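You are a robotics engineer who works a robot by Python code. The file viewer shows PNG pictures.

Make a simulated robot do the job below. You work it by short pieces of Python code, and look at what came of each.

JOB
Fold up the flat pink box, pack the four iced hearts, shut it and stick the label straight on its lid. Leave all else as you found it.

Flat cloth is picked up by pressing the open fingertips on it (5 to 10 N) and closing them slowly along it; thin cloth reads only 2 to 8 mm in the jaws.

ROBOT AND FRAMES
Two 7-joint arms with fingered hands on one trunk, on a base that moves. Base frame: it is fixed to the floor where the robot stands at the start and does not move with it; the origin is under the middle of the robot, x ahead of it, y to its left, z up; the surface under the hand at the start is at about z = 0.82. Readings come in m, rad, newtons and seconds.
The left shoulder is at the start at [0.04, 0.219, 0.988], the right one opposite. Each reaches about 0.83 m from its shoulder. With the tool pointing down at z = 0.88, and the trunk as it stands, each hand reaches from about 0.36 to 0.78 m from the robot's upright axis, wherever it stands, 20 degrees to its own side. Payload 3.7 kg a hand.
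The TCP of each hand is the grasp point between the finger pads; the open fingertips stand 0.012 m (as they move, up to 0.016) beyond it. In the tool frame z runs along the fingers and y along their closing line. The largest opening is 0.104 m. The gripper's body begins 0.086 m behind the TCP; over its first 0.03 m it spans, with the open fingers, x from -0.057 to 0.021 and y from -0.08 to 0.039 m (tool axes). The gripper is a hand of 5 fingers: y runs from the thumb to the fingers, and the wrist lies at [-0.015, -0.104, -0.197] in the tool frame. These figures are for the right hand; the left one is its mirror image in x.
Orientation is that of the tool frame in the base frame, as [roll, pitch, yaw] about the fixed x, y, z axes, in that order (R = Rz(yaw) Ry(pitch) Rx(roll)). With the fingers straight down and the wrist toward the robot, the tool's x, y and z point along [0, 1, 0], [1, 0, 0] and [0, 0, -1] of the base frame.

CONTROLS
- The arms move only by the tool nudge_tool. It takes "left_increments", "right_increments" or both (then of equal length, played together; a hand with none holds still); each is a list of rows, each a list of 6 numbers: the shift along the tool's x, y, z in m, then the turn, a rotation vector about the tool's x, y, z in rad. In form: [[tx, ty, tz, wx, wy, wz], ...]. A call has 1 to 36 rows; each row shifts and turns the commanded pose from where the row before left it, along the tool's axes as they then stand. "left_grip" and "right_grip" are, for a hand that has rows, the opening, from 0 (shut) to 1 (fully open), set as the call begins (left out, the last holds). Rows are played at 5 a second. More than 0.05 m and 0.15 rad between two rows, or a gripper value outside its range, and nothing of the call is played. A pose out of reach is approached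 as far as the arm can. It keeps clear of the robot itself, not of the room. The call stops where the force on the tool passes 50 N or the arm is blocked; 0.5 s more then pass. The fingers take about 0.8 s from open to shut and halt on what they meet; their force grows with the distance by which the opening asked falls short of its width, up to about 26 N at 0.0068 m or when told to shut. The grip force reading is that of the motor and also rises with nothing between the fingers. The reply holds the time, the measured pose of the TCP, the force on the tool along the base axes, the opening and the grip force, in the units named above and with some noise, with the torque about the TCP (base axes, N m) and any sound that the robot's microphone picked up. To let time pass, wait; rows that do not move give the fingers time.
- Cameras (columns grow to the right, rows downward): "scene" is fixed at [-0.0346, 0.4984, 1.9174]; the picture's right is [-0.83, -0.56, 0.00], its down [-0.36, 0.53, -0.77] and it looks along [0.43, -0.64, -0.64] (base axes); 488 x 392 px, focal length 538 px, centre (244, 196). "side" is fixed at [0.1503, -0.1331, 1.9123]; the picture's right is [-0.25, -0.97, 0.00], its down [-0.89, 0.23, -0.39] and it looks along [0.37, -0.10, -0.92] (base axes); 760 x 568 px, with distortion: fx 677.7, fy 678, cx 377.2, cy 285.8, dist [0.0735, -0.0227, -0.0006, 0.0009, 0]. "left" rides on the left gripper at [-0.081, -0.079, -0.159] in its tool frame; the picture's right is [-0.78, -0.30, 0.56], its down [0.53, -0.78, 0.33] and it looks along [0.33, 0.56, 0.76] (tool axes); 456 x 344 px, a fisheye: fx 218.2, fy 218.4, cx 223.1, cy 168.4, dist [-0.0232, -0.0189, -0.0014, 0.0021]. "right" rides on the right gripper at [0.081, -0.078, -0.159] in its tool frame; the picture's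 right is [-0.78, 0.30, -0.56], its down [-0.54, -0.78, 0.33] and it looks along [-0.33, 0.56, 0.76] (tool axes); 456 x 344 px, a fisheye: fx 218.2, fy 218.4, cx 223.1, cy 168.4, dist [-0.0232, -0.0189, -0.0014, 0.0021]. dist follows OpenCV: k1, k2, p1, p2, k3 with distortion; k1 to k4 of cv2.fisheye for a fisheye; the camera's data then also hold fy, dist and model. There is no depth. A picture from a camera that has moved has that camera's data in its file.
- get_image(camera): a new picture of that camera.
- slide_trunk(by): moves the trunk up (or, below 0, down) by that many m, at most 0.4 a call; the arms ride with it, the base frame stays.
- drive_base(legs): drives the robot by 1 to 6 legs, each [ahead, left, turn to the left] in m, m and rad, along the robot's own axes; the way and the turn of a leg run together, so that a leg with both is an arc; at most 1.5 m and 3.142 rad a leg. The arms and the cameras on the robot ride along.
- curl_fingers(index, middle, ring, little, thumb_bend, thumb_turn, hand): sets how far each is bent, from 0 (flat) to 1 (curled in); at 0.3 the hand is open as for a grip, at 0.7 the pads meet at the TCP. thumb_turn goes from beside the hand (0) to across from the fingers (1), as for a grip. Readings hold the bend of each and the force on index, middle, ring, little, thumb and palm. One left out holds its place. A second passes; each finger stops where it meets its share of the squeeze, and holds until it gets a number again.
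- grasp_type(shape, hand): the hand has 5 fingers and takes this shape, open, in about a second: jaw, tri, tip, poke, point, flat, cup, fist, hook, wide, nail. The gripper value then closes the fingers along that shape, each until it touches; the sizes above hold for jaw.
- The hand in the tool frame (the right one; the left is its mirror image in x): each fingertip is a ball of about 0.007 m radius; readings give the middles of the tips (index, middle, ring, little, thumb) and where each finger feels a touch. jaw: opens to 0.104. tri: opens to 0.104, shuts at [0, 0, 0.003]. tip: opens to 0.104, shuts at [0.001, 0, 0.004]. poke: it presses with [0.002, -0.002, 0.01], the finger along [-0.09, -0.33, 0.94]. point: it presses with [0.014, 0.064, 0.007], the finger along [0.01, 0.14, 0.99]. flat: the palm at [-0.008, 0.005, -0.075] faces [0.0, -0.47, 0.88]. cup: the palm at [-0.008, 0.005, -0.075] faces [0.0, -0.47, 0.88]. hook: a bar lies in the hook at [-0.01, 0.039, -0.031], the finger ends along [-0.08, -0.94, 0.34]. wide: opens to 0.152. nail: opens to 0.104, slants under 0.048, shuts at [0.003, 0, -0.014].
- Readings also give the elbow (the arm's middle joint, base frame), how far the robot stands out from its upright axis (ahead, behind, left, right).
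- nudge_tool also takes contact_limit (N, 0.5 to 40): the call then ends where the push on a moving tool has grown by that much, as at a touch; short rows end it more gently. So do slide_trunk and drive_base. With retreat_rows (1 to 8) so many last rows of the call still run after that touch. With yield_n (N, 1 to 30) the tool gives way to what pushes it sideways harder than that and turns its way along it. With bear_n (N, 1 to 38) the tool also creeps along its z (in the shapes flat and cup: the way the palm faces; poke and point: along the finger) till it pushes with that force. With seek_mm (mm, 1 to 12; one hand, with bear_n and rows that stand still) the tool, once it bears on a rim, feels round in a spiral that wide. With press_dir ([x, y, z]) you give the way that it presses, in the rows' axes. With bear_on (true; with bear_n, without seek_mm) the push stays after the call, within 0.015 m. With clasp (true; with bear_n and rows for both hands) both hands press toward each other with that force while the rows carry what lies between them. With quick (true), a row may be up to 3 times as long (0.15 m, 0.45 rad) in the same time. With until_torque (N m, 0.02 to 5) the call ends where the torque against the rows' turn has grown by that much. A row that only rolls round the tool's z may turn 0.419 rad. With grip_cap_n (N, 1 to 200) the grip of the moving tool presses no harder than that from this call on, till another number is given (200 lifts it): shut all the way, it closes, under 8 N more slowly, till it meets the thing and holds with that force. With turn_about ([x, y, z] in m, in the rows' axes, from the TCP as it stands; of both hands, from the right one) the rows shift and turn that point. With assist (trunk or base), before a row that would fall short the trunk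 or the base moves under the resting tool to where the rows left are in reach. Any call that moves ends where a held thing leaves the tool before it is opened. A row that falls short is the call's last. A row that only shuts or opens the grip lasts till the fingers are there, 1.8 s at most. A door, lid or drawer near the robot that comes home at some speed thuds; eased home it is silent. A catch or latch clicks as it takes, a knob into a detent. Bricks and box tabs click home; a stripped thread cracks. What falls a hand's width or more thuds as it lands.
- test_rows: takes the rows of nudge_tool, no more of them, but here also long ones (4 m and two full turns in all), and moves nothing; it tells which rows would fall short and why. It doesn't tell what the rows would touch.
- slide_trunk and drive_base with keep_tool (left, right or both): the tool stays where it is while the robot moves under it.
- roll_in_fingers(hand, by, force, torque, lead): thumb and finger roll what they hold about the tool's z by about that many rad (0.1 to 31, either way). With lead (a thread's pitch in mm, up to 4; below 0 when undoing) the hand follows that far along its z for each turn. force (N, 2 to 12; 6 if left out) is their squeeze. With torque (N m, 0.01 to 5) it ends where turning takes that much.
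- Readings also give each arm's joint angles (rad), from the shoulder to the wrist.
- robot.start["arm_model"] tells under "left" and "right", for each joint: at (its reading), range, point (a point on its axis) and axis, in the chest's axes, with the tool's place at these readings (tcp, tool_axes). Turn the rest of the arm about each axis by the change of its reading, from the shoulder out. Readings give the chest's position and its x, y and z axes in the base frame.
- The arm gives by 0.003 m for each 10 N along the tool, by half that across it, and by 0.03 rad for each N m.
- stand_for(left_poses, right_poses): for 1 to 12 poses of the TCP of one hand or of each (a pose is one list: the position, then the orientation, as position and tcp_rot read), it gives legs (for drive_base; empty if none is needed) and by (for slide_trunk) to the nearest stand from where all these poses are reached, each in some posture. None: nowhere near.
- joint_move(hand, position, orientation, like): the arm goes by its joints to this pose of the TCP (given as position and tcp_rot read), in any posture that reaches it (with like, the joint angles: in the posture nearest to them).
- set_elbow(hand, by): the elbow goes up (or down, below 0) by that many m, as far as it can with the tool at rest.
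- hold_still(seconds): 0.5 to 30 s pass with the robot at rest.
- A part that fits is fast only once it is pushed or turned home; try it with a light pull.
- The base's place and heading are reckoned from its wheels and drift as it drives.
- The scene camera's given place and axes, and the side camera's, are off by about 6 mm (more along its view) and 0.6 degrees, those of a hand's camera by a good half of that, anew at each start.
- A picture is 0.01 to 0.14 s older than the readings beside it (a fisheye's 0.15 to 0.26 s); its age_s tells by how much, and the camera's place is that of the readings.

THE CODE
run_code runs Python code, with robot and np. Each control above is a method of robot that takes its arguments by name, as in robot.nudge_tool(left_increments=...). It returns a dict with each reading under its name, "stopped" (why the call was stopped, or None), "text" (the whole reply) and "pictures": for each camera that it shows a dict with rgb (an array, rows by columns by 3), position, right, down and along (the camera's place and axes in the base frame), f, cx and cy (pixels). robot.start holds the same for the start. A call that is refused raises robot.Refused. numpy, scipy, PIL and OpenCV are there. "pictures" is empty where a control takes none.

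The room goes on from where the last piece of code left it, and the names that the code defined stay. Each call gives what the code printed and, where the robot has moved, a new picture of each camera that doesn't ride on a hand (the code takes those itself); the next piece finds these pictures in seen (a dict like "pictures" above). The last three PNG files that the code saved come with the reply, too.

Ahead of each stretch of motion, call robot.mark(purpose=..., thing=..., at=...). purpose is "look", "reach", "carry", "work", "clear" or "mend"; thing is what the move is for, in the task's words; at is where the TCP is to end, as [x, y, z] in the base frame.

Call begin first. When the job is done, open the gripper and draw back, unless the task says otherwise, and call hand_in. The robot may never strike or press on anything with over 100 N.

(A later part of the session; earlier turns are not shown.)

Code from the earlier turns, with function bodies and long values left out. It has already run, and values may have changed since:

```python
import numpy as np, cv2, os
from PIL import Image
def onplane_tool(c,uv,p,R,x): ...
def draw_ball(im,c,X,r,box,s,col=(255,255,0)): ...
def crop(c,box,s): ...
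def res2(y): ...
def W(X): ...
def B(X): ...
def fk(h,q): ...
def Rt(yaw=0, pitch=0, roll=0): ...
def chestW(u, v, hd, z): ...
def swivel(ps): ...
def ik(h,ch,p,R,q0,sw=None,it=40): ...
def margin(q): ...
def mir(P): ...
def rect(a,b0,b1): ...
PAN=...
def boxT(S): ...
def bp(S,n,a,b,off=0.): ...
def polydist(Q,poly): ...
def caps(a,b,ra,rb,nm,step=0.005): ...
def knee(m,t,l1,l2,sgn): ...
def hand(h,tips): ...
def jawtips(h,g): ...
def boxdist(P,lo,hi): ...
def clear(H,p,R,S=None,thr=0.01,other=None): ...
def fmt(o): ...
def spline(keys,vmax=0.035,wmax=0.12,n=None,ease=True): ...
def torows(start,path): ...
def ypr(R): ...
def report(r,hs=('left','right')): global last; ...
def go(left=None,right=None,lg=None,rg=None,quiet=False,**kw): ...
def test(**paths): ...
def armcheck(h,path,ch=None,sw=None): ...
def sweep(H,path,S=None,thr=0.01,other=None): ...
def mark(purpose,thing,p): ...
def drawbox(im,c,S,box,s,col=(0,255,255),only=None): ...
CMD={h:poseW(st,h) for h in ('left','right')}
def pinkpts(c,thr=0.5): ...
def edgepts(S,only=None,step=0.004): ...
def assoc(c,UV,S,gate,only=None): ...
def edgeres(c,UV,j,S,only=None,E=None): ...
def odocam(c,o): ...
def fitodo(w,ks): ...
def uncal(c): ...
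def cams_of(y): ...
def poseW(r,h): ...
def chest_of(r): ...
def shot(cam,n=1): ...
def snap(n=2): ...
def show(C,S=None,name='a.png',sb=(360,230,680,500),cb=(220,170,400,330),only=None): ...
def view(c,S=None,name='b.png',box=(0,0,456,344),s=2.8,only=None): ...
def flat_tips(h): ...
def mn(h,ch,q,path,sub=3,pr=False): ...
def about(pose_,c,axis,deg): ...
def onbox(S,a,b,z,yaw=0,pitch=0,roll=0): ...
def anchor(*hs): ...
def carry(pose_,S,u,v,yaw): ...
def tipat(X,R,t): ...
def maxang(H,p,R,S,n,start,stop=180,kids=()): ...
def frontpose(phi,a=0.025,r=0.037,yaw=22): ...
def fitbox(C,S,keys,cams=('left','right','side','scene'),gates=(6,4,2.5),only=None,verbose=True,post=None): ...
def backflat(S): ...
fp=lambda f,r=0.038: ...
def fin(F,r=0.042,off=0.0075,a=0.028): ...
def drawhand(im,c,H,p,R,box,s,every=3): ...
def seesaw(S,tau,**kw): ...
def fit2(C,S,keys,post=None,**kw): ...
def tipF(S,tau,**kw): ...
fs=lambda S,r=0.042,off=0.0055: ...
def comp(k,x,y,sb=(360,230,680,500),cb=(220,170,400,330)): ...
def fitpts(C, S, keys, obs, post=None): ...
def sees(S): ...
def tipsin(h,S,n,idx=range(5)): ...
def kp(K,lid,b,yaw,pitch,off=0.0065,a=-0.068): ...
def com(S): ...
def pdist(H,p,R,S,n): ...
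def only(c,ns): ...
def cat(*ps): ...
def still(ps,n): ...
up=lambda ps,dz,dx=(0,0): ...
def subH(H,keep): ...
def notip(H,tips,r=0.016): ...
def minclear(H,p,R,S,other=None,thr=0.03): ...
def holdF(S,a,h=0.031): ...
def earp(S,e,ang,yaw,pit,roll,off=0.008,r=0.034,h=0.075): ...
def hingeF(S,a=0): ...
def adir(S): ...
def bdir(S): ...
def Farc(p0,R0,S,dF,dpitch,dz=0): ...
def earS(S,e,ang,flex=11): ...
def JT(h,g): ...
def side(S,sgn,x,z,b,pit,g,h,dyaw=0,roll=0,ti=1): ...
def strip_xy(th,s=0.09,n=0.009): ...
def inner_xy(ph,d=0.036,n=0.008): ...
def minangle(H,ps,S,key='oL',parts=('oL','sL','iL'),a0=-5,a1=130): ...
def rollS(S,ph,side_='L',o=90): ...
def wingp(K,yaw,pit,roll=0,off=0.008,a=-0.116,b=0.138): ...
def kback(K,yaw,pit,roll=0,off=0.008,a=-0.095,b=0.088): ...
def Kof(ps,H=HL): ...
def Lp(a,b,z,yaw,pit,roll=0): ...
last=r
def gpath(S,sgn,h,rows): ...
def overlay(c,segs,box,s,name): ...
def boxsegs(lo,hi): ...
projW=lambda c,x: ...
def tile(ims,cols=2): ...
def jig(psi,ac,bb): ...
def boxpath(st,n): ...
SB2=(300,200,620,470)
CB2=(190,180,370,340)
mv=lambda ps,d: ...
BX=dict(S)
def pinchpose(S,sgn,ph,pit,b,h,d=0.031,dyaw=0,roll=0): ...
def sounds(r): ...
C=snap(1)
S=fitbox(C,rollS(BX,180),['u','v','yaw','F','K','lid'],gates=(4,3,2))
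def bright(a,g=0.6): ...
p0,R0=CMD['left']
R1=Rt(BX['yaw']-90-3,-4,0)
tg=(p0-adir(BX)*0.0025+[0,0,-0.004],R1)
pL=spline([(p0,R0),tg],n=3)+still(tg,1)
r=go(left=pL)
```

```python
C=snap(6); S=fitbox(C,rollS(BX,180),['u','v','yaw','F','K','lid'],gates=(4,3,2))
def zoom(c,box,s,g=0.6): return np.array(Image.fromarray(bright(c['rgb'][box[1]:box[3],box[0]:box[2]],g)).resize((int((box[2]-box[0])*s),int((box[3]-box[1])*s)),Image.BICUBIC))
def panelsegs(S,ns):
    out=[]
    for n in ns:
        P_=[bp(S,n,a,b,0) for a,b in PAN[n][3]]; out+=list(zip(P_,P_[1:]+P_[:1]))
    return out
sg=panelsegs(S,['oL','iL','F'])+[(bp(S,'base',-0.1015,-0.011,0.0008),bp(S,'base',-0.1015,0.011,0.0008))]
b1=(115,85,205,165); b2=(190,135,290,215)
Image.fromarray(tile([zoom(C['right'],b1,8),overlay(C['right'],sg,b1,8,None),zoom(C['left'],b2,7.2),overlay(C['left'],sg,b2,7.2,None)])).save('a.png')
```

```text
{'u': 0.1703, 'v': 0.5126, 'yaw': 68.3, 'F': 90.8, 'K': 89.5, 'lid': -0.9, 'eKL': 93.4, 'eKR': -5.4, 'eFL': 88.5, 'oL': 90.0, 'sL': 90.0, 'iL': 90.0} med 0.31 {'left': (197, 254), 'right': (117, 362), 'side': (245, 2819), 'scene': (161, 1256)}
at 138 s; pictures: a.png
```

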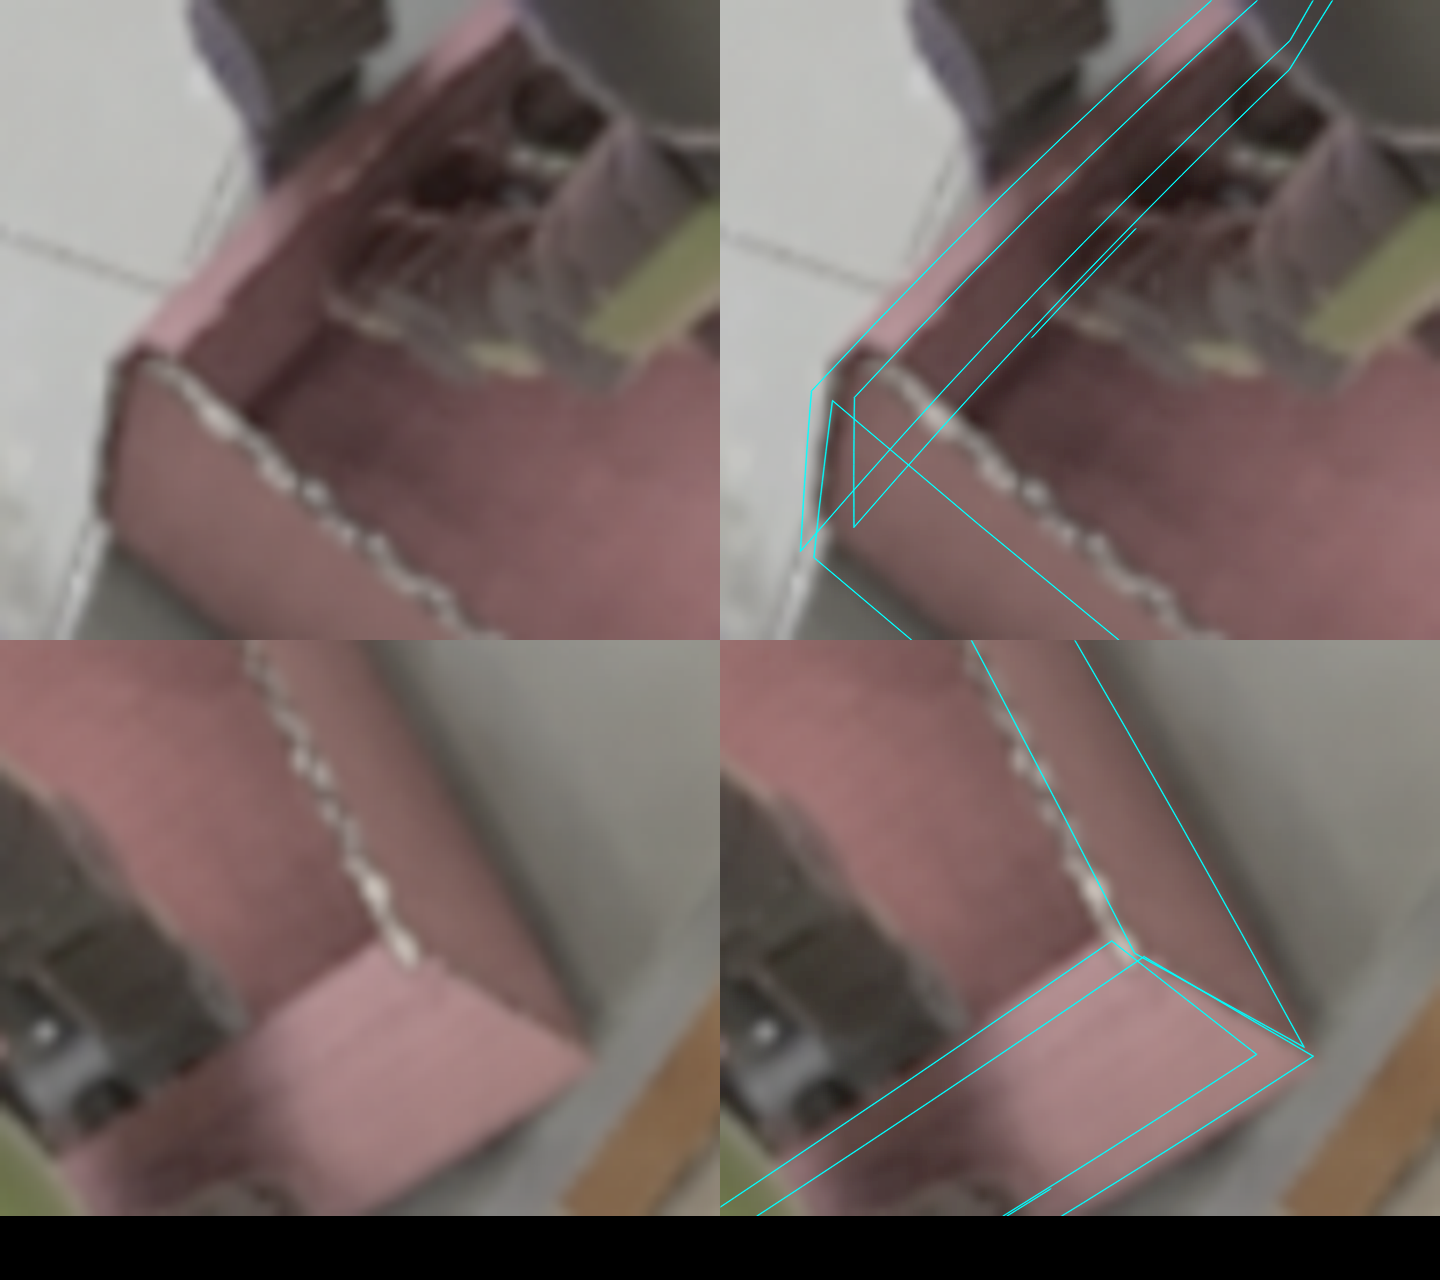

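```python
fake=dict(last); fake['text']=last['text']+'\nsound: a click\nheard: click\nmicrophone: tick'; report(fake)
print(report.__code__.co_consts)
print(robot.start['text'][:1500])
```

```text
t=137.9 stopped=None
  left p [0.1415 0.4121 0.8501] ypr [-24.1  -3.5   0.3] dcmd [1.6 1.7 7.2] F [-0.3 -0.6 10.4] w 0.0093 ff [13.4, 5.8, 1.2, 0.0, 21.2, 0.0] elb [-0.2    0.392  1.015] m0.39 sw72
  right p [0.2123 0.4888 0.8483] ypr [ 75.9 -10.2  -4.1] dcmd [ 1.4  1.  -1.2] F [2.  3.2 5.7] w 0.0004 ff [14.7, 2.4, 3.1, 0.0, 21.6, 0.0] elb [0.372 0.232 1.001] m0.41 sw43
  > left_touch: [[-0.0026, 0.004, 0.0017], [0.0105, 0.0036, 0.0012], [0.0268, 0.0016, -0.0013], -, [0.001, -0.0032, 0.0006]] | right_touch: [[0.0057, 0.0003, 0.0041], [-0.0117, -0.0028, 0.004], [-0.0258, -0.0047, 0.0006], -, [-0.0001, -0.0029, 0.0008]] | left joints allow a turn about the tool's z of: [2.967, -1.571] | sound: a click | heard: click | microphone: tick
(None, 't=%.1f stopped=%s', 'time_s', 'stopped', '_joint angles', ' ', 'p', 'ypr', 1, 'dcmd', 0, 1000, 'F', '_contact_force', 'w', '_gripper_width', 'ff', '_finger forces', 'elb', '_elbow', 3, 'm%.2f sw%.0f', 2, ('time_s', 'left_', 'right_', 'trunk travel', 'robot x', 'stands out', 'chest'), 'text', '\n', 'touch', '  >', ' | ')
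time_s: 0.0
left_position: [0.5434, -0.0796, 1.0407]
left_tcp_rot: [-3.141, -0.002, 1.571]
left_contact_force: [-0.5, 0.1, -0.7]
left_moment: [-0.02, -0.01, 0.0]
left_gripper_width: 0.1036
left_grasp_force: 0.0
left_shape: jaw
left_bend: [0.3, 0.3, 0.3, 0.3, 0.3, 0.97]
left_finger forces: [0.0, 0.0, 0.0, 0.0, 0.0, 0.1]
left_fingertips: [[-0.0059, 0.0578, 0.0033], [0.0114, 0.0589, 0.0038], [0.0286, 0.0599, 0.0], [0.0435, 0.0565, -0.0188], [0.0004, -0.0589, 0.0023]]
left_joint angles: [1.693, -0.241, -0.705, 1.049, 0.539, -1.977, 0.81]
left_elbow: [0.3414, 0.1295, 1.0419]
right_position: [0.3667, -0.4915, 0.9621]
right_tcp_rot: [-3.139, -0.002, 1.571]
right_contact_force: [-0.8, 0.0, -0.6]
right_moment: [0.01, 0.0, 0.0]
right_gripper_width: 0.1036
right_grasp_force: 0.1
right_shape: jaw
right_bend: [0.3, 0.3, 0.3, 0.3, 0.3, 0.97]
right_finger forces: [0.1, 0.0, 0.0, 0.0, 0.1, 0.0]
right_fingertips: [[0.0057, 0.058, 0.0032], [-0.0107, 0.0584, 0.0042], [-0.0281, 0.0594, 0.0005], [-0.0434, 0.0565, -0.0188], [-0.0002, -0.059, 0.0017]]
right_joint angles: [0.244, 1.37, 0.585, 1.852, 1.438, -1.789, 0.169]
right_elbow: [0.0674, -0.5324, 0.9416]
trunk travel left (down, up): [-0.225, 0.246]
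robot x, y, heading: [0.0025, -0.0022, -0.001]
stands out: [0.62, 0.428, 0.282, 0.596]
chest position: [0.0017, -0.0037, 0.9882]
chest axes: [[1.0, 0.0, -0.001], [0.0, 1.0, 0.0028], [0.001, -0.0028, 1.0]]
at 138 s; pictures: none, as the robot has not moved
```

```python
mark('work','left side wall of the pink box',CMD['left'][0])
r=go(left=still(CMD['left'],5),bear_n=26)
print(r['left_gripper_width'],r['left_fingertips'],sounds(r)); tipsin('left',BX,'base')
```

```text
t=139.2 stopped=None
  left p [0.1394 0.4122 0.8479] ypr [-24.   -3.1   0.4] dcmd [-0.4  1.8  5. ] F [-5.8 -2.9 25.8] w 0.0094 ff [15.4, 6.1, 1.1, 0.0, 27.2, 0.0] elb [-0.203  0.389  1.014] m0.39 sw72
  right p [0.2123 0.4885 0.8484] ypr [ 75.9 -10.2  -4. ] dcmd [ 1.5  0.7 -1.1] F [3.  4.8 5.7] w 0.0004 ff [14.9, 2.0, 3.2, 0.1, 21.6, 0.0] elb [0.37  0.231 1.001] m0.41 sw43
  > left_touch: [[-0.0057, 0.0038, 0.0017], [0.0098, 0.0033, 0.0016], [0.0275, 0.0023, -0.001], -, [-0.0003, -0.0029, 0.001]] | right_touch: [[0.0064, 0.0002, 0.0041], [-0.0112, -0.0017, 0.0038], [-0.0264, -0.0049, 0.0012], -, [0.0002, -0.0029, 0.001]] | left joints allow a turn about the tool's z of: [2.793, -1.571]
0.0094 [[-0.0066, 0.0082, 0.002], [0.0099, 0.0077, 0.0008], [0.0271, 0.0089, -0.0018], [0.0432, 0.0089, -0.0118], [-0.0008, -0.0072, 0.001]] []
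left 0 [0.1487 0.4168 0.8455] in base [-0.0962 -0.014   0.025 ]
left 1 [0.1335 0.4232 0.8466] in base [-0.0958  0.0025  0.0261]
left 2 [0.1183 0.4314 0.849 ] in base [-0.0937  0.0197  0.0285]
left 3 [0.1037 0.4385 0.8589] in base [-0.0923  0.0358  0.0384]
left 4 [0.1372 0.4052 0.8473] in base [-0.1112 -0.0074  0.0267]
at 139 s; pictures: scene, side
```

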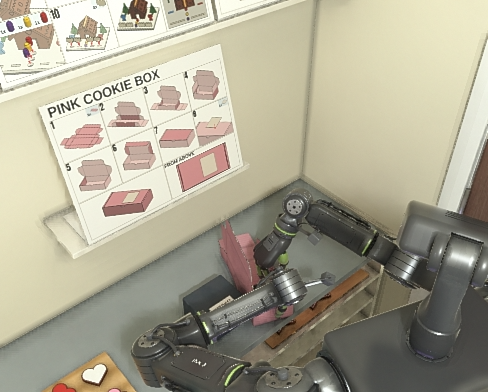

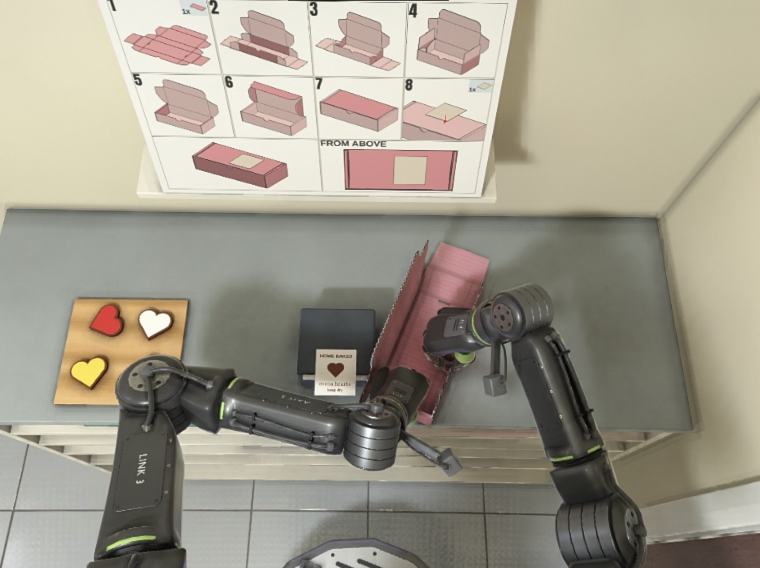

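```python
anchor('left'); p0,R0=CMD['left']
tg=(p0+[0,0,-0.002],R0)
mark('work','left side wall of the pink box',tg[0])
r=go(left=still((p0,R0),2)+spline([(p0,R0),tg],n=3),lg=0,grip_cap_n=7)
print(r['left_grasp_force'],r['left_gripper_width'],r['left_fingertips'],sounds(r)); tipsin('left',BX,'base')
```

```text
t=140.7 stopped=None
  left p [0.1402 0.4107 0.8363] ypr [-24.   -3.6   0.2] dcmd [-0.  -1.7 -1.9] F [-0.2 -0.6  6.5] w 0.0119 ff [3.3, 0.7, 0.0, 0.0, 4.7, 0.0] elb [-0.201  0.388  1.011] m0.40 sw72
  right p [0.2122 0.4885 0.8484] ypr [ 76.1 -10.2  -4. ] dcmd [ 1.3  0.6 -1.1] F [2.3 1.6 6.8] w 0.0004 ff [14.9, 1.5, 3.4, 0.0, 21.2, 0.0] elb [0.374 0.23  1.   ] m0.41 sw43
  > left_touch: [[-0.0061, 0.0044, 0.0037], [0.0108, 0.0036, 0.0035], -, -, [0.0007, -0.002, 0.001]] | right_touch: [[0.0051, 0.0004, 0.0036], [-0.0112, -0.0028, 0.0037], [-0.0263, -0.0049, 0.0017], -, [-0.0001, -0.0026, 0.0011]] | left joints allow a turn about the tool's z of: [2.793, -1.571]
7.0 0.0119 [[-0.006, 0.0094, 0.0026], [0.0104, 0.0112, 0.0019], [0.0276, 0.0089, -0.0011], [0.0432, 0.0089, -0.0118], [-0.0001, -0.0086, 0.0008]] []
left 0 [0.1494 0.4167 0.8331] in base [-0.0961 -0.0147  0.0126]
left 1 [0.1352 0.425  0.8337] in base [-0.0935  0.0016  0.0131]
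left 2 [0.1186 0.4301 0.8367] in base [-0.0947  0.0189  0.0162]
left 3 [0.1046 0.4371 0.8474] in base [-0.0933  0.0345  0.0268]
left 4 [0.1368 0.4028 0.836 ] in base [-0.1137 -0.0079  0.0155]
at 141 s; pictures: scene, side
```

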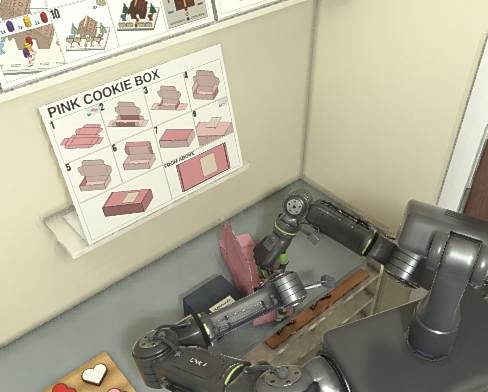

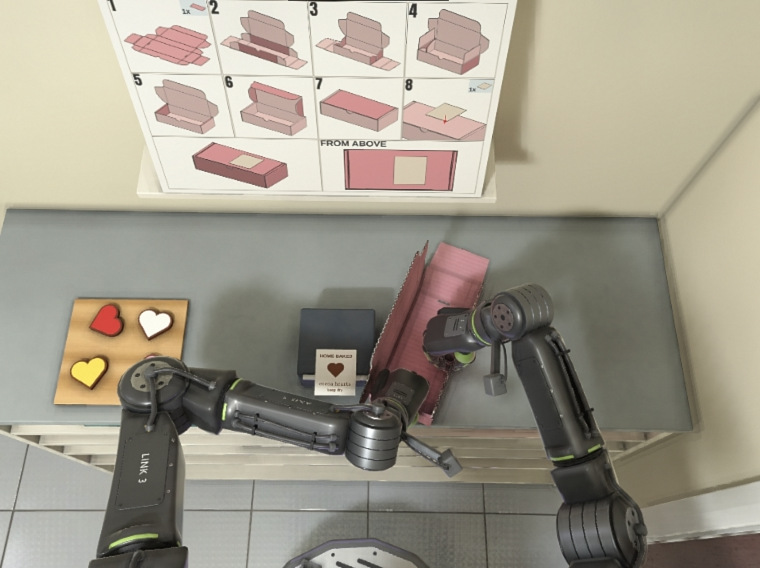

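```python
anchor('left'); p0,R0=CMD['left']
mark('work','left side wall of the pink box',p0)
r=go(left=still((p0,R0),4),lg=0,grip_cap_n=200)
print(r['left_grasp_force'],r['left_gripper_width'],r['left_fingertips'],sounds(r))
if not sounds(r):
    r=go(left=still((p0,R0),5),bear_n=24)
    print(r['left_grasp_force'],r['left_gripper_width'],r['left_fingertips'],sounds(r)); tipsin('left',BX,'base')
C=snap(6); S=fitbox(C,rollS(BX,180),['u','v','yaw','F','K','lid'],gates=(4,3,2))
Image.fromarray(tile([zoom(C['right'],b1,8),overlay(C['right'],sg,b1,8,None),zoom(C['left'],b2,7.2),overlay(C['left'],sg,b2,7.2,None)])).save('a.png')
```

```text
t=141.6 stopped=None
  left p [0.1392 0.4099 0.8355] ypr [-24.1  -3.5   0.2] dcmd [-0.9 -0.8  1.1] F [ 0.3 -2.1  5.4] w 0.0087 ff [12.3, 5.4, 1.4, 0.0, 20.8, 0.0] elb [-0.204  0.385  1.012] m0.40 sw72
  right p [0.2115 0.4885 0.8484] ypr [ 76.1 -10.2  -4. ] dcmd [ 0.7  0.7 -1.1] F [1.7 2.  6.6] w 0.0004 ff [15.1, 1.5, 3.4, 0.0, 21.2, 0.0] elb [0.374 0.23  1.   ] m0.41 sw43
  > left_touch: [[-0.0051, 0.0056, 0.003], [0.0109, 0.0041, 0.0024], [0.0266, 0.0035, -0.0004], -, [0.0001, -0.0022, 0.0]] | right_touch: [[0.0052, 0.0007, 0.0038], [-0.0111, -0.0017, 0.0043], [-0.0265, -0.0049, 0.0014], -, [-0.0005, -0.0026, 0.0012]] | left joints allow a turn about the tool's z of: [2.793, -1.571]
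26.2 0.0087 [[-0.005, 0.0096, 0.0028], [0.0111, 0.0088, 0.0019], [0.0276, 0.0089, -0.0011], [0.0432, 0.0089, -0.0118], [-0.0005, -0.0064, 0.0008]] []
t=142.8 stopped=None
  left p [0.1396 0.4097 0.8348] ypr [-24.2  -3.1   0.3] dcmd [-0.6 -1.   0.4] F [-3.  -4.4 25.7] w 0.0091 ff [13.6, 6.1, 1.5, 0.0, 26.1, 0.0] elb [-0.198  0.389  1.005] m0.40 sw71
  right p [0.2115 0.4883 0.8484] ypr [ 75.9 -10.2  -4. ] dcmd [ 0.6  0.5 -1.1] F [2.7 3.4 4. ] w 0.0004 ff [15.0, 1.7, 3.5, 0.0, 21.1, 0.1] elb [0.373 0.231 1.002] m0.41 sw43
  > left_touch: [[-0.0047, 0.0038, 0.0036], [0.0109, 0.0038, 0.0019], [0.0264, 0.0032, -0.0014], -, [0.0006, -0.0019, 0.0002]] | right_touch: [[0.0065, 0.0001, 0.0035], [-0.0106, -0.0027, 0.004], [-0.0258, -0.0053, 0.001], -, [0.0, -0.0028, 0.0004]] | left joints allow a turn about the tool's z of: [2.793, -1.571]
25.8 0.0091 [[-0.0058, 0.008, 0.0021], [0.0114, 0.008, 0.0021], [0.027, 0.0085, -0.0011], [0.0432, 0.0089, -0.0118], [-0.0005, -0.0064, 0.0008]] []
left 0 [0.1481 0.4145 0.8323] in base [-0.0986 -0.0143  0.0118]
left 1 [0.1324 0.4216 0.8322] in base [-0.0977  0.0029  0.0117]
left 2 [0.1185 0.4286 0.8353] in base [-0.0962  0.0185  0.0147]
left 3 [0.104  0.4361 0.8458] in base [-0.0944  0.0347  0.0253]
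left 4 [0.1374 0.4037 0.8343] in base [-0.1126 -0.0082  0.0138]
{'u': 0.1696, 'v': 0.5125, 'yaw': 68.1, 'F': 90.3, 'K': 89.2, 'lid': 0.0, 'eKL': 93.4, 'eKR': -5.4, 'eFL': 88.5, 'oL': 90.0, 'sL': 90.0, 'iL': 90.0} med 0.29 {'left': (149, 256), 'right': (189, 388), 'side': (247, 2854), 'scene': (144, 1240)}
at 143 s; pictures: scene, side, a.png
```

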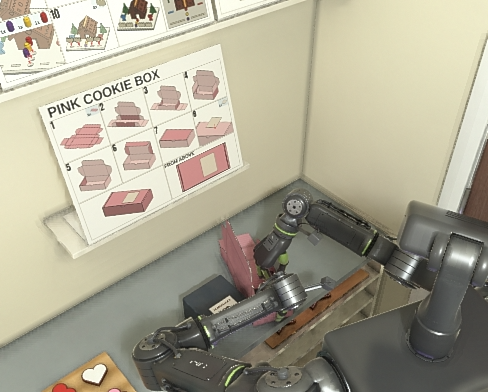

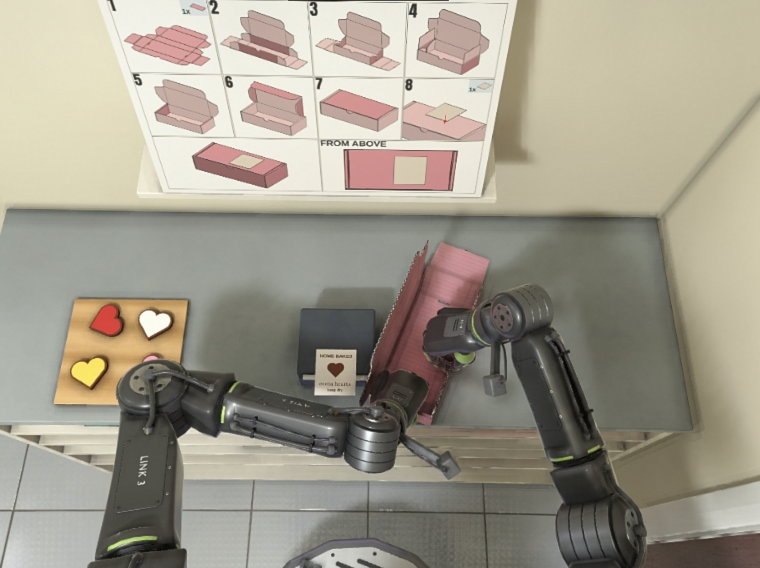

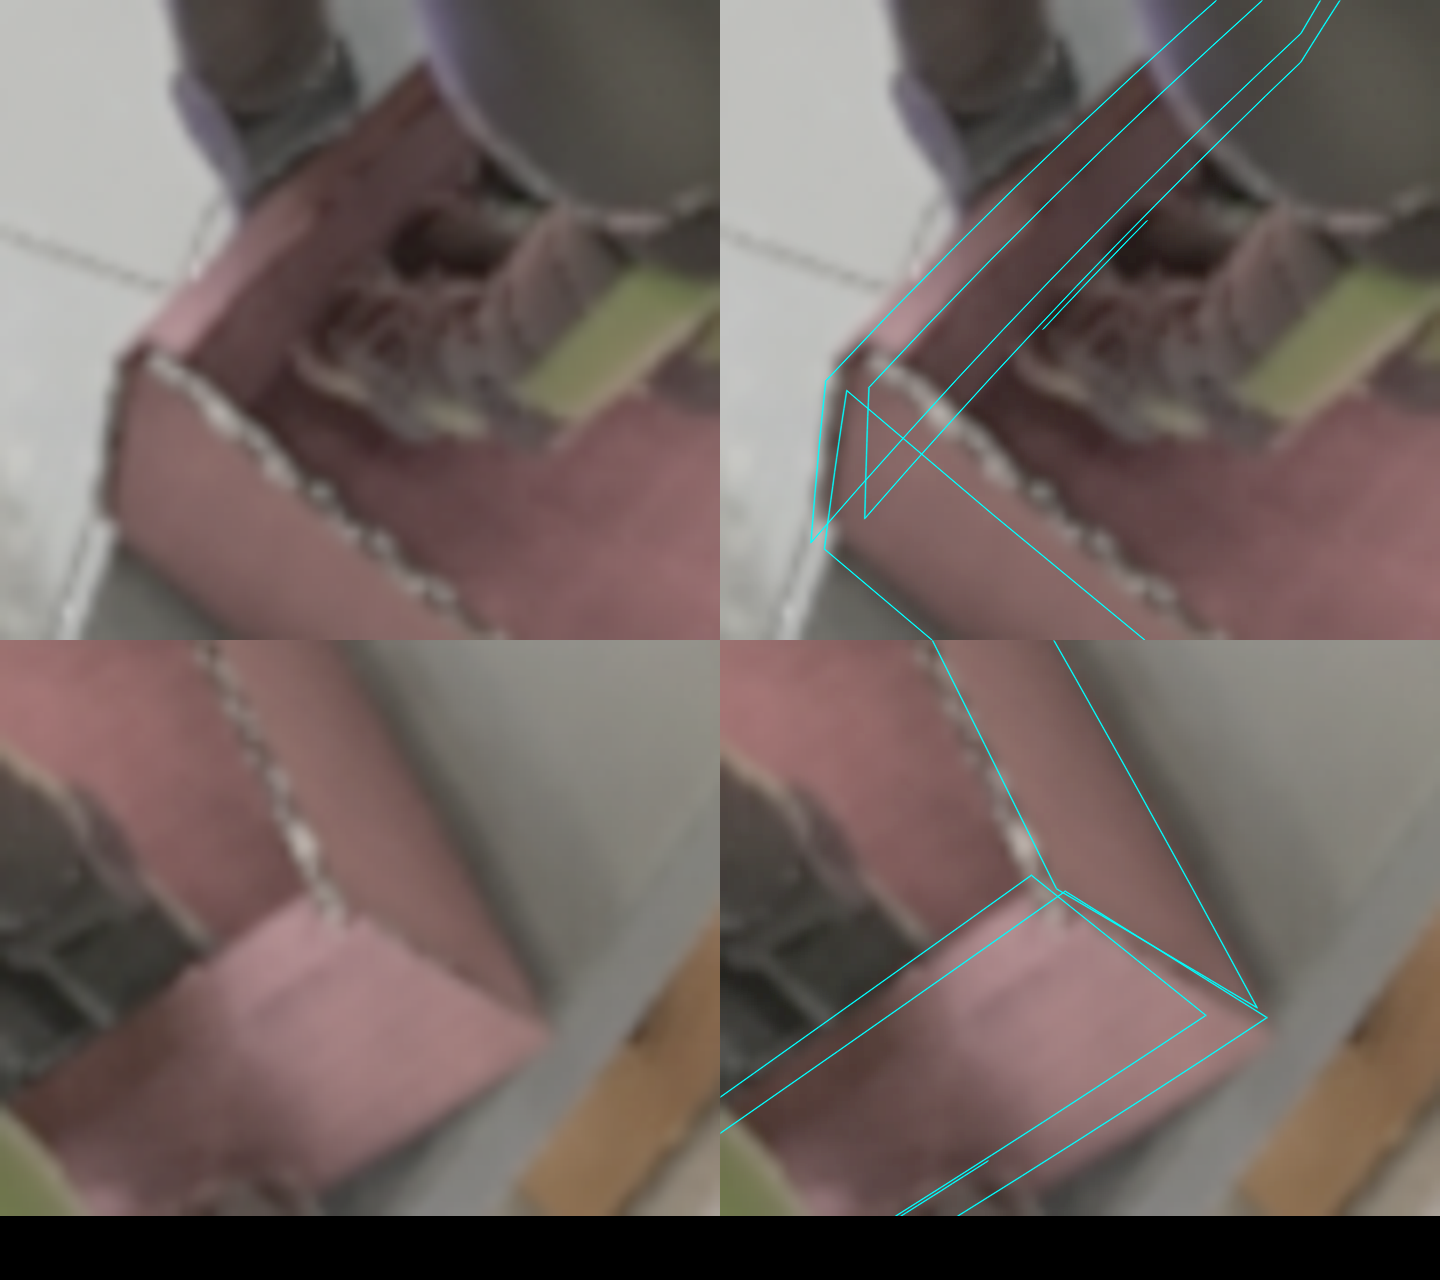

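```python
anchor('left'); pm,Rm=poseW(last,'left')
tg=(pm+adir(BX)*0.0035+[0,0,0.001],Rt(BX['yaw']-90-3,-2,0))
mark('mend','left side wall of the pink box',tg[0])
r=go(left=spline([CMD['left'],tg],n=3)+still(tg,1),lg=0.15)
print(r['left_grasp_force'],r['left_gripper_width'],r['left_fingertips'],sounds(r)); tipsin('left',BX,'base')
C=snap(6)
Image.fromarray(tile([zoom(C['right'],b1,8),overlay(C['right'],sg,b1,8,None),zoom(C['left'],b2,7.2),overlay(C['left'],sg,b2,7.2,None)])).save('a.png')
```

```text
t=144.1 stopped=None
  left p [0.1408 0.4116 0.832 ] ypr [-24.2  -2.8   0.1] dcmd [-0.1 -1.4 -3.8] F [-1.2 -0.7  3.1] w 0.017 ff [4.8, 0.0, 0.0, 0.1, 1.0, 0.0] elb [-0.198  0.386  1.009] m0.40 sw71
  right p [0.2117 0.4889 0.8484] ypr [ 76.1 -10.2  -4.1] dcmd [ 0.9  1.  -1.1] F [1.9 1.5 6.4] w 0.0004 ff [15.2, 2.9, 2.5, 0.0, 21.9, 0.0] elb [0.37  0.23  0.998] m0.41 sw43
  > left_touch: [[-0.0078, 0.0084, 0.0087], -, -, -, [0.0014, -0.004, 0.0002]] | right_touch: [[0.0068, 0.0004, 0.0045], [-0.0099, -0.0017, 0.0044], [-0.027, -0.0047, 0.0022], -, [-0.0001, -0.0028, 0.0018]] | left joints allow a turn about the tool's z of: [2.793, -1.571]
0.1 0.017 [[-0.0055, 0.0086, 0.0017], [0.0116, 0.0096, 0.0018], [0.0275, 0.0107, -0.001], [0.0432, 0.012, -0.0121], [0.0005, -0.0109, 0.0011]] []
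left 0 [0.1493 0.4171 0.8299] in base [-0.0958 -0.0144  0.0093]
left 1 [0.1341 0.425  0.8297] in base [-0.0939  0.0026  0.0092]
left 2 [0.1201 0.4326 0.8325] in base [-0.0918  0.0184  0.0119]
left 3 [0.1065 0.4408 0.8435] in base [-0.0892  0.034   0.0229]
left 4 [0.1358 0.4018 0.8314] in base [-0.1149 -0.0074  0.0109]
at 144 s; pictures: scene, side, a.png
```

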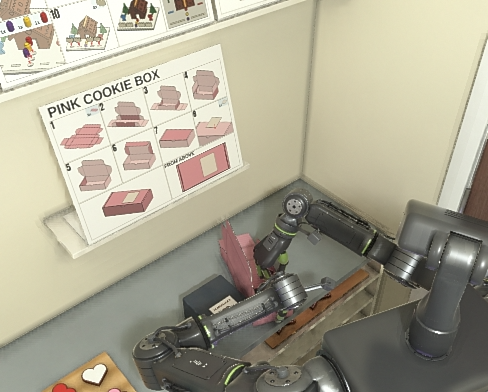

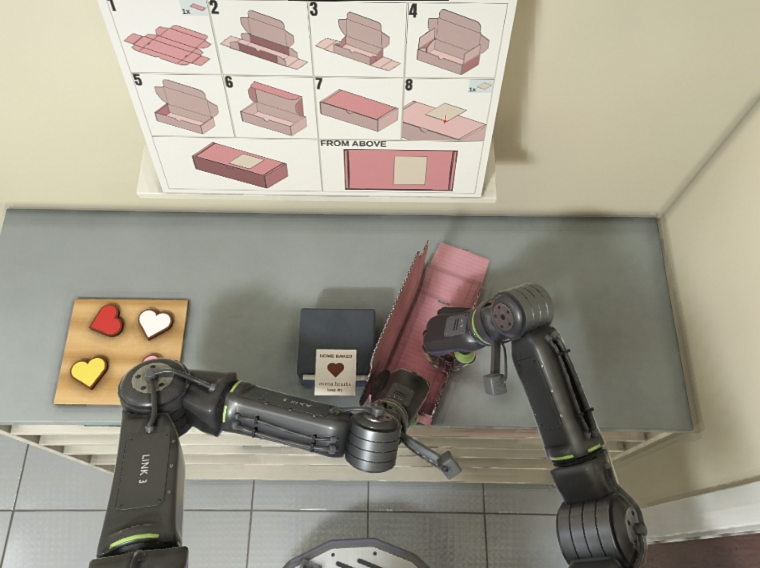

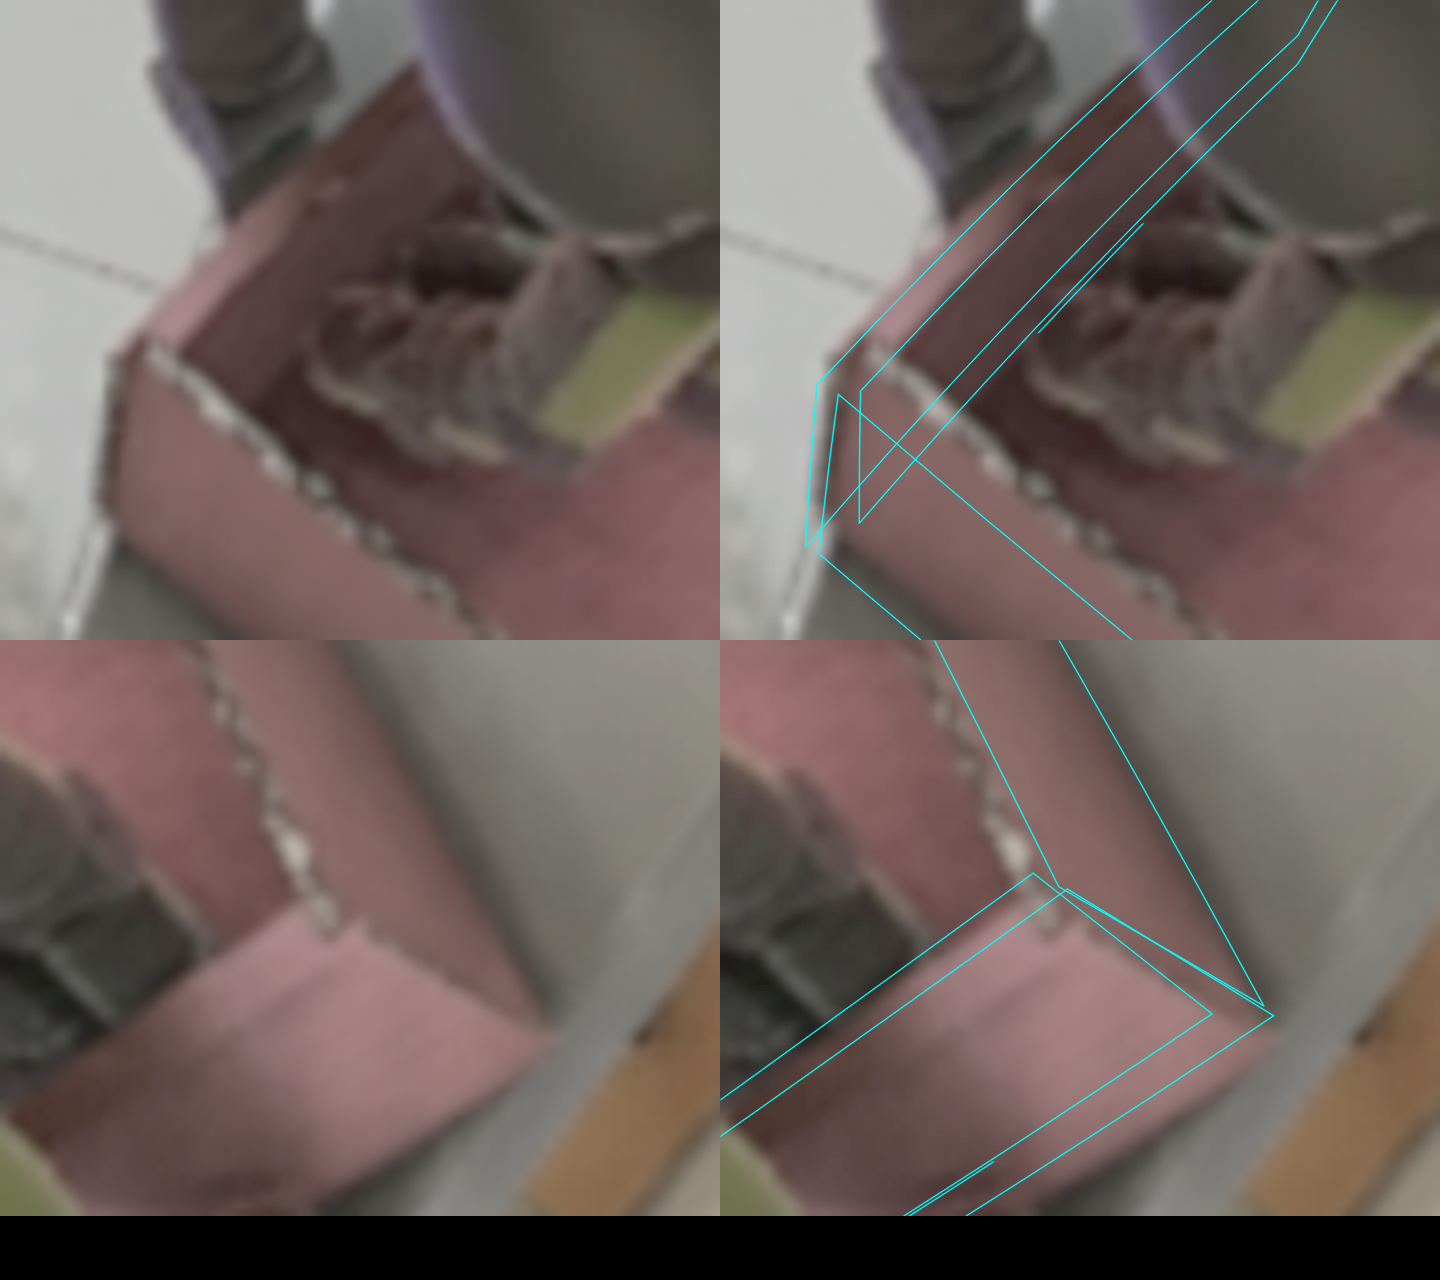

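```python
p0,R0=CMD['left']
tg=(p0+adir(BX)*0.0065+[0,0,0.010],Rt(BX['yaw']-90-3,1,0))
r=go(left=spline([CMD['left'],tg],n=3)+still(tg,1),lg=0.26)
print(r['left_grasp_force'],r['left_gripper_width'],r['left_fingertips'],sounds(r)); tipsin('left',BX,'base')
C=snap(6)
Image.fromarray(tile([zoom(C['right'],b1,8),overlay(C['right'],sg,b1,8,None),zoom(C['left'],b2,7.2),overlay(C['left'],sg,b2,7.2,None)])).save('a.png')
```

```text
t=145.4 stopped=None
  left p [0.1412 0.4187 0.8393] ypr [-23.9   0.   -0.3] dcmd [-2.  -0.3 -6.5] F [1.1 0.6 0.2] w 0.0287 ff [0.3, 0.1, 0.0, 0.0, 0.0, 0.0] elb [-0.199  0.388  1.009] m0.38 sw71
  right p [0.211  0.4887 0.8483] ypr [ 75.9 -10.3  -4.2] dcmd [ 0.1  0.8 -1.2] F [0.5 1.7 5.9] w 0.0004 ff [16.7, 2.4, 2.7, 0.1, 22.3, 0.0] elb [0.371 0.231 0.999] m0.41 sw43
  > left_touch: [[-0.0062, 0.0154, 0.0073], -, -, -, -] | right_touch: [[0.0074, -0.0003, 0.0036], [-0.0118, -0.0019, 0.0052], [-0.027, -0.0053, -0.0005], -, [0.0014, -0.0029, 0.0008]] | left joints allow a turn about the tool's z of: [2.967, -1.571]
0.0 0.0287 [[-0.0066, 0.0207, 0.0045], [0.011, 0.0204, 0.0039], [0.027, 0.0207, -0.0006], [0.0435, 0.0224, -0.012], [0.0015, -0.0219, 0.0025]] []
left 0 [0.1556 0.435  0.8348] in base [-0.0768 -0.0138  0.0142]
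left 1 [0.1394 0.4418 0.8355] in base [-0.0763  0.0038  0.0149]
left 2 [0.1249 0.4486 0.84  ] in base [-0.0753  0.0197  0.0195]
left 3 [0.1106 0.4568 0.8515] in base [-0.0728  0.0361  0.031 ]
left 4 [0.131  0.3993 0.8368] in base [-0.119  -0.0038  0.0162]
at 145 s; pictures: scene, side, a.png
```

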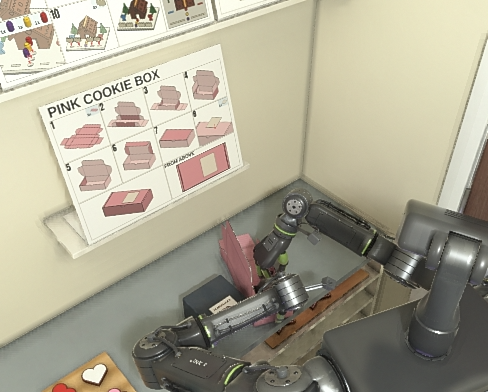

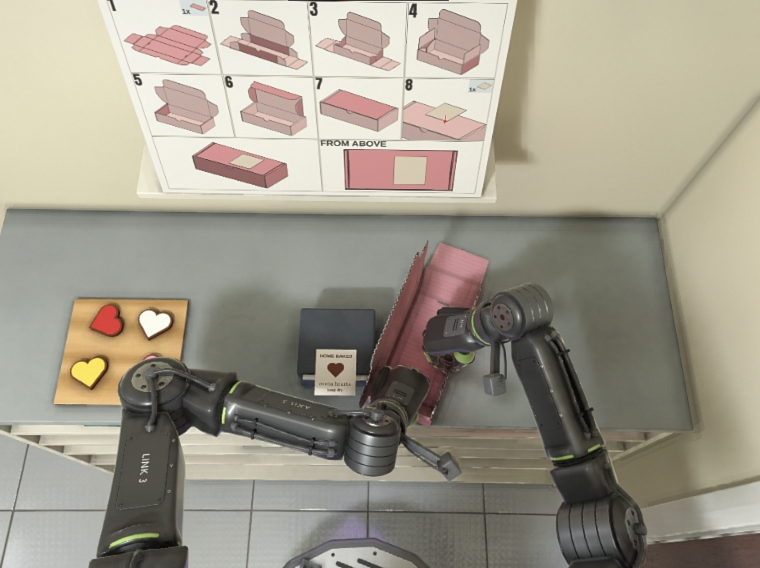

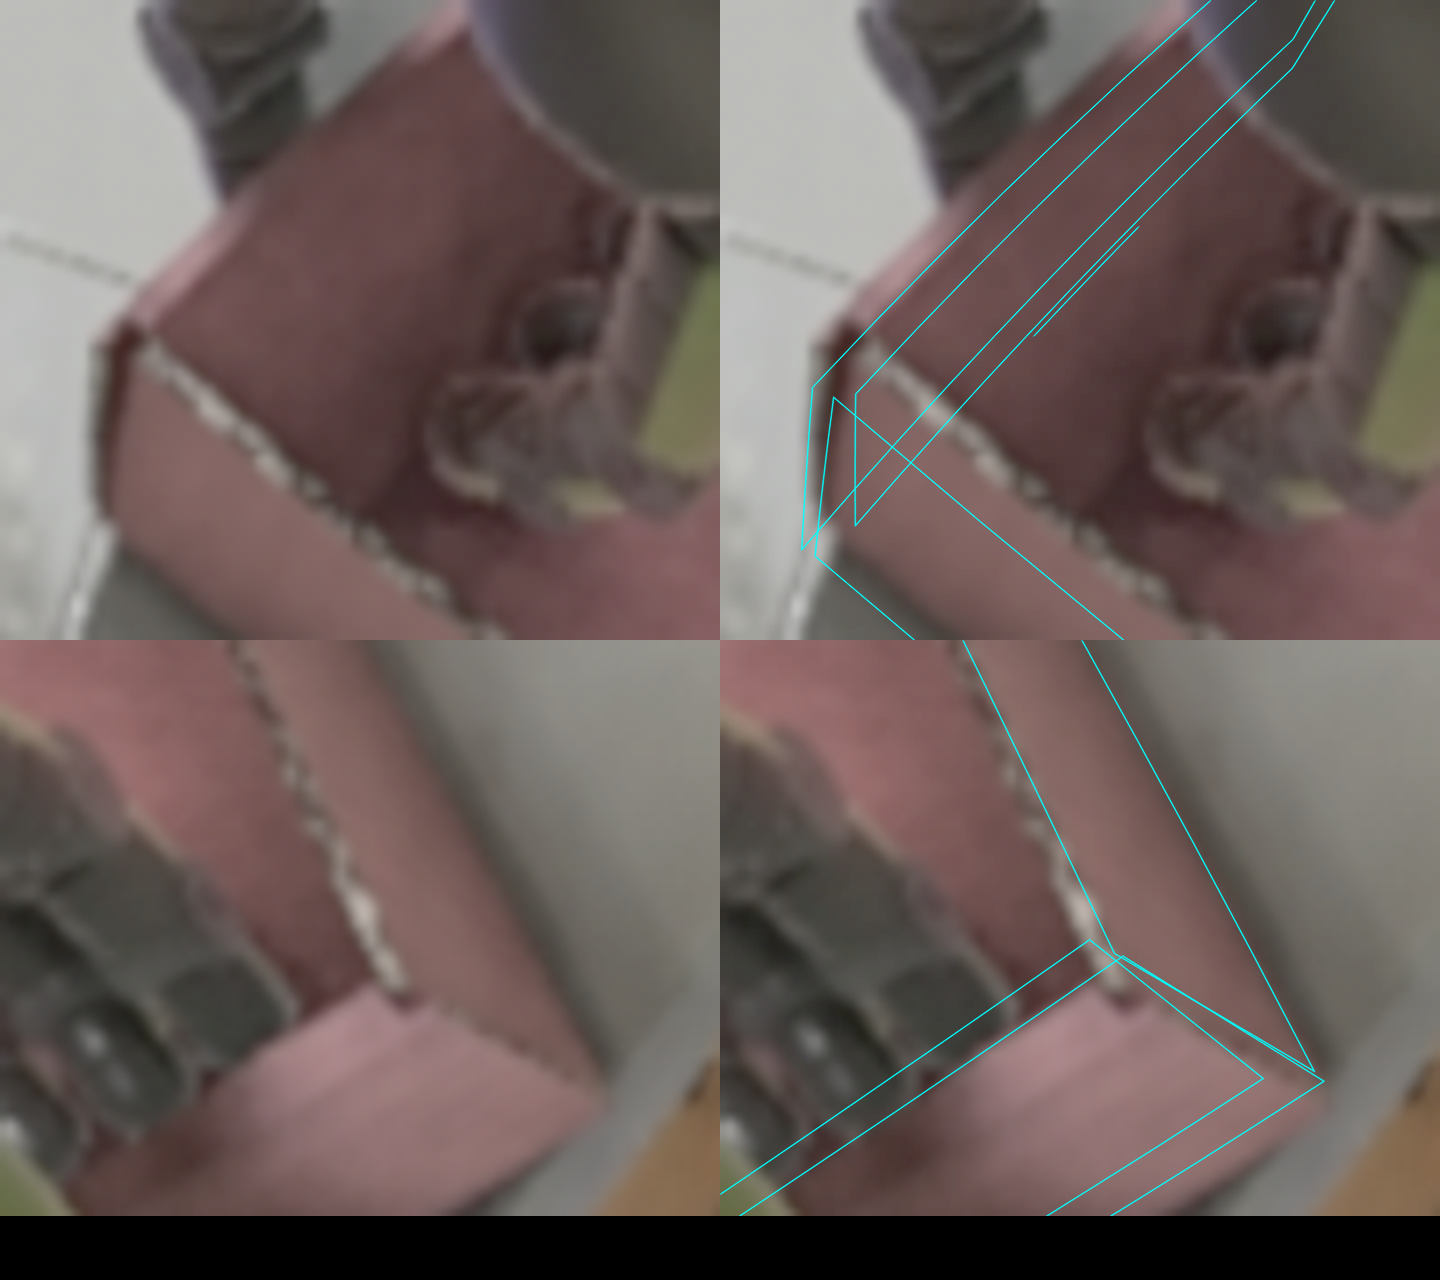

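```python
S=fitbox(C,rollS(BX,155,o=88),['u','v','yaw','F','K','lid'],gates=(4,3,2)); BX=dict(S)
anchor('left'); HJ0=hand('right',np.array(last['right_fingertips'])); hp=poseW(last,'right')
LT5=np.array([[-0.006,0.0094,0.0026],[0.0104,0.0115,0.0025],[0.0276,0.014,-0.0005],[0.0432,0.0089,-0.0118],[-0.0001,-0.0086,0.0015]]); H5=hand('left',LT5)
Rb,tb=boxT(BX)['base']
def inb(ps,t): q=Rb.T@(ps[0]+ps[1]@t-tb); return (q+[0.1055,0,0]).round(4)
for dy,pit,ro in ((6,8,-18),(9,8,-18),(9,0,-18),(12,8,-20)):
    R_=Rt(BX['yaw']-90+dy,pit,ro); ps=tipat(bp(BX,'base',-0.1055+0.003,0.036,0.064),R_,LT5[3])
    print(dy,pit,ro,[inb(ps,t) for t in LT5]); print('   ',fmt(only(clear(H5,*ps,rollS(dict(BX,eKL=90,eFL=90),180),thr=0.015,other=(HJ0,*hp)),('other','lid','wL','K','F','disp','label'))))
    armcheck('left',spline([CMD['left'],ps]))
```

```text
{'u': 0.1693, 'v': 0.5119, 'yaw': 68.3, 'F': 90.5, 'K': 89.3, 'lid': 0.0, 'eKL': 93.4, 'eKR': -5.4, 'eFL': 88.5, 'oL': 88.0, 'sL': 77.5, 'iL': 77.5} med 0.34 {'left': (116, 255), 'right': (170, 340), 'side': (242, 2865), 'scene': (132, 1190)}
6 8 -18 [array([ 0.0099, -0.0059,  0.0353]), array([0.0104, 0.0097, 0.0407]), array([0.0108, 0.0252, 0.0492]), array([0.003, 0.036, 0.064]), array([-0.0086, -0.0018,  0.0358])]
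    K/little:14 lid/little:9 lid/little1:12 wL/little:9
left ik err 0.000 margin -0.03 elbow u max -0.130 [ 1.1   0.34 -1.52  2.09  0.33 -2.03  1.4 ]
9 8 -18 [array([ 0.0121, -0.0055,  0.0353]), array([0.0117, 0.0101, 0.0407]), array([0.0114, 0.0256, 0.0492]), array([0.003, 0.036, 0.064]), array([-0.0066, -0.0023,  0.0358])]
    K/little:14 lid/little:9 lid/little1:11 wL/little:9 wL/little1:15
left ik err 0.000 margin -0.06 elbow u max -0.123 [ 1.11  0.31 -1.52  2.06  0.34 -2.06  1.44]
9 0 -18 [array([ 0.0101, -0.0057,  0.0351]), array([0.0098, 0.01  , 0.0403]), array([0.0098, 0.0256, 0.0484]), array([0.003, 0.036, 0.064]), array([-0.0085, -0.0034,  0.038 ])]
    K/little:14 lid/little:9 lid/little1:9 wL/little:9
left ik err 0.000 margin -0.05 elbow u max -0.119 [ 1.14  0.31 -1.46  2.    0.52 -2.05  1.44]
12 8 -20 [array([ 0.014 , -0.004 ,  0.0338]), array([0.0129, 0.0114, 0.0398]), array([0.0118, 0.0265, 0.0488]), array([0.003, 0.036, 0.064]), array([-0.0048, -0.0018,  0.0345])]
    K/little:14 lid/little:9 lid/little1:11 wL/little:9
left ik err 0.000 margin -0.10 elbow u max -0.111 [ 1.11  0.28 -1.52  2.01  0.35 -2.11  1.46]
at 145 s; pictures: none, as the robot has not moved
```

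```python
for dy,pit,ro in ((7,5,-15),(7,5,-12)):
    R_=Rt(BX['yaw']-90+dy,pit,ro); ps=tipat(bp(BX,'base',-0.1055+0.003,0.036,0.0635),R_,LT5[3])
    print(dy,pit,ro,[inb(ps,t) for t in LT5]); pp=spline([CMD['left'],ps]); armcheck('left',pp); test(left=pp)
print(inb(CMD['left'],np.zeros(3)),inb(ps,np.zeros(3)))
```

```text
7 5 -15 [array([ 0.0101, -0.0073,  0.037 ]), array([0.0102, 0.0086, 0.0415]), array([0.0105, 0.0246, 0.049 ]), array([0.003 , 0.036 , 0.0635]), array([-0.0085, -0.0037,  0.038 ])]
left ik err 0.000 margin -0.00 elbow u max -0.134 [ 1.12  0.35 -1.48  2.09  0.41 -2.01  1.45]
test: every row is in reach
left fingertips at the last pose, as now bent (base frame): [[0.383, -0.247, 0.858], [0.391, -0.233, 0.863], [0.398, -0.22, 0.871], [0.404, -0.21, 0.887], [0.349, -0.22, 0.857]]
7 5 -12 [array([ 0.0102, -0.0086,  0.0393]), array([0.0104, 0.0075, 0.043 ]), array([0.0106, 0.0238, 0.0497]), array([0.003 , 0.036 , 0.0635]), array([-0.0084, -0.005 ,  0.04  ])]
left ik err 0.000 margin 0.04 elbow u max -0.142 [ 1.11  0.38 -1.47  2.11  0.42 -1.97  1.47]
test: every row is in reach
left fingertips at the last pose, as now bent (base frame): [[0.382, -0.249, 0.86], [0.39, -0.234, 0.864], [0.397, -0.221, 0.871], [0.404, -0.21, 0.886], [0.348, -0.221, 0.859]]
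[ 0.0085 -0.0084  0.0188] [ 0.0001 -0.0043  0.0423]
at 145 s; pictures: scene, side
```

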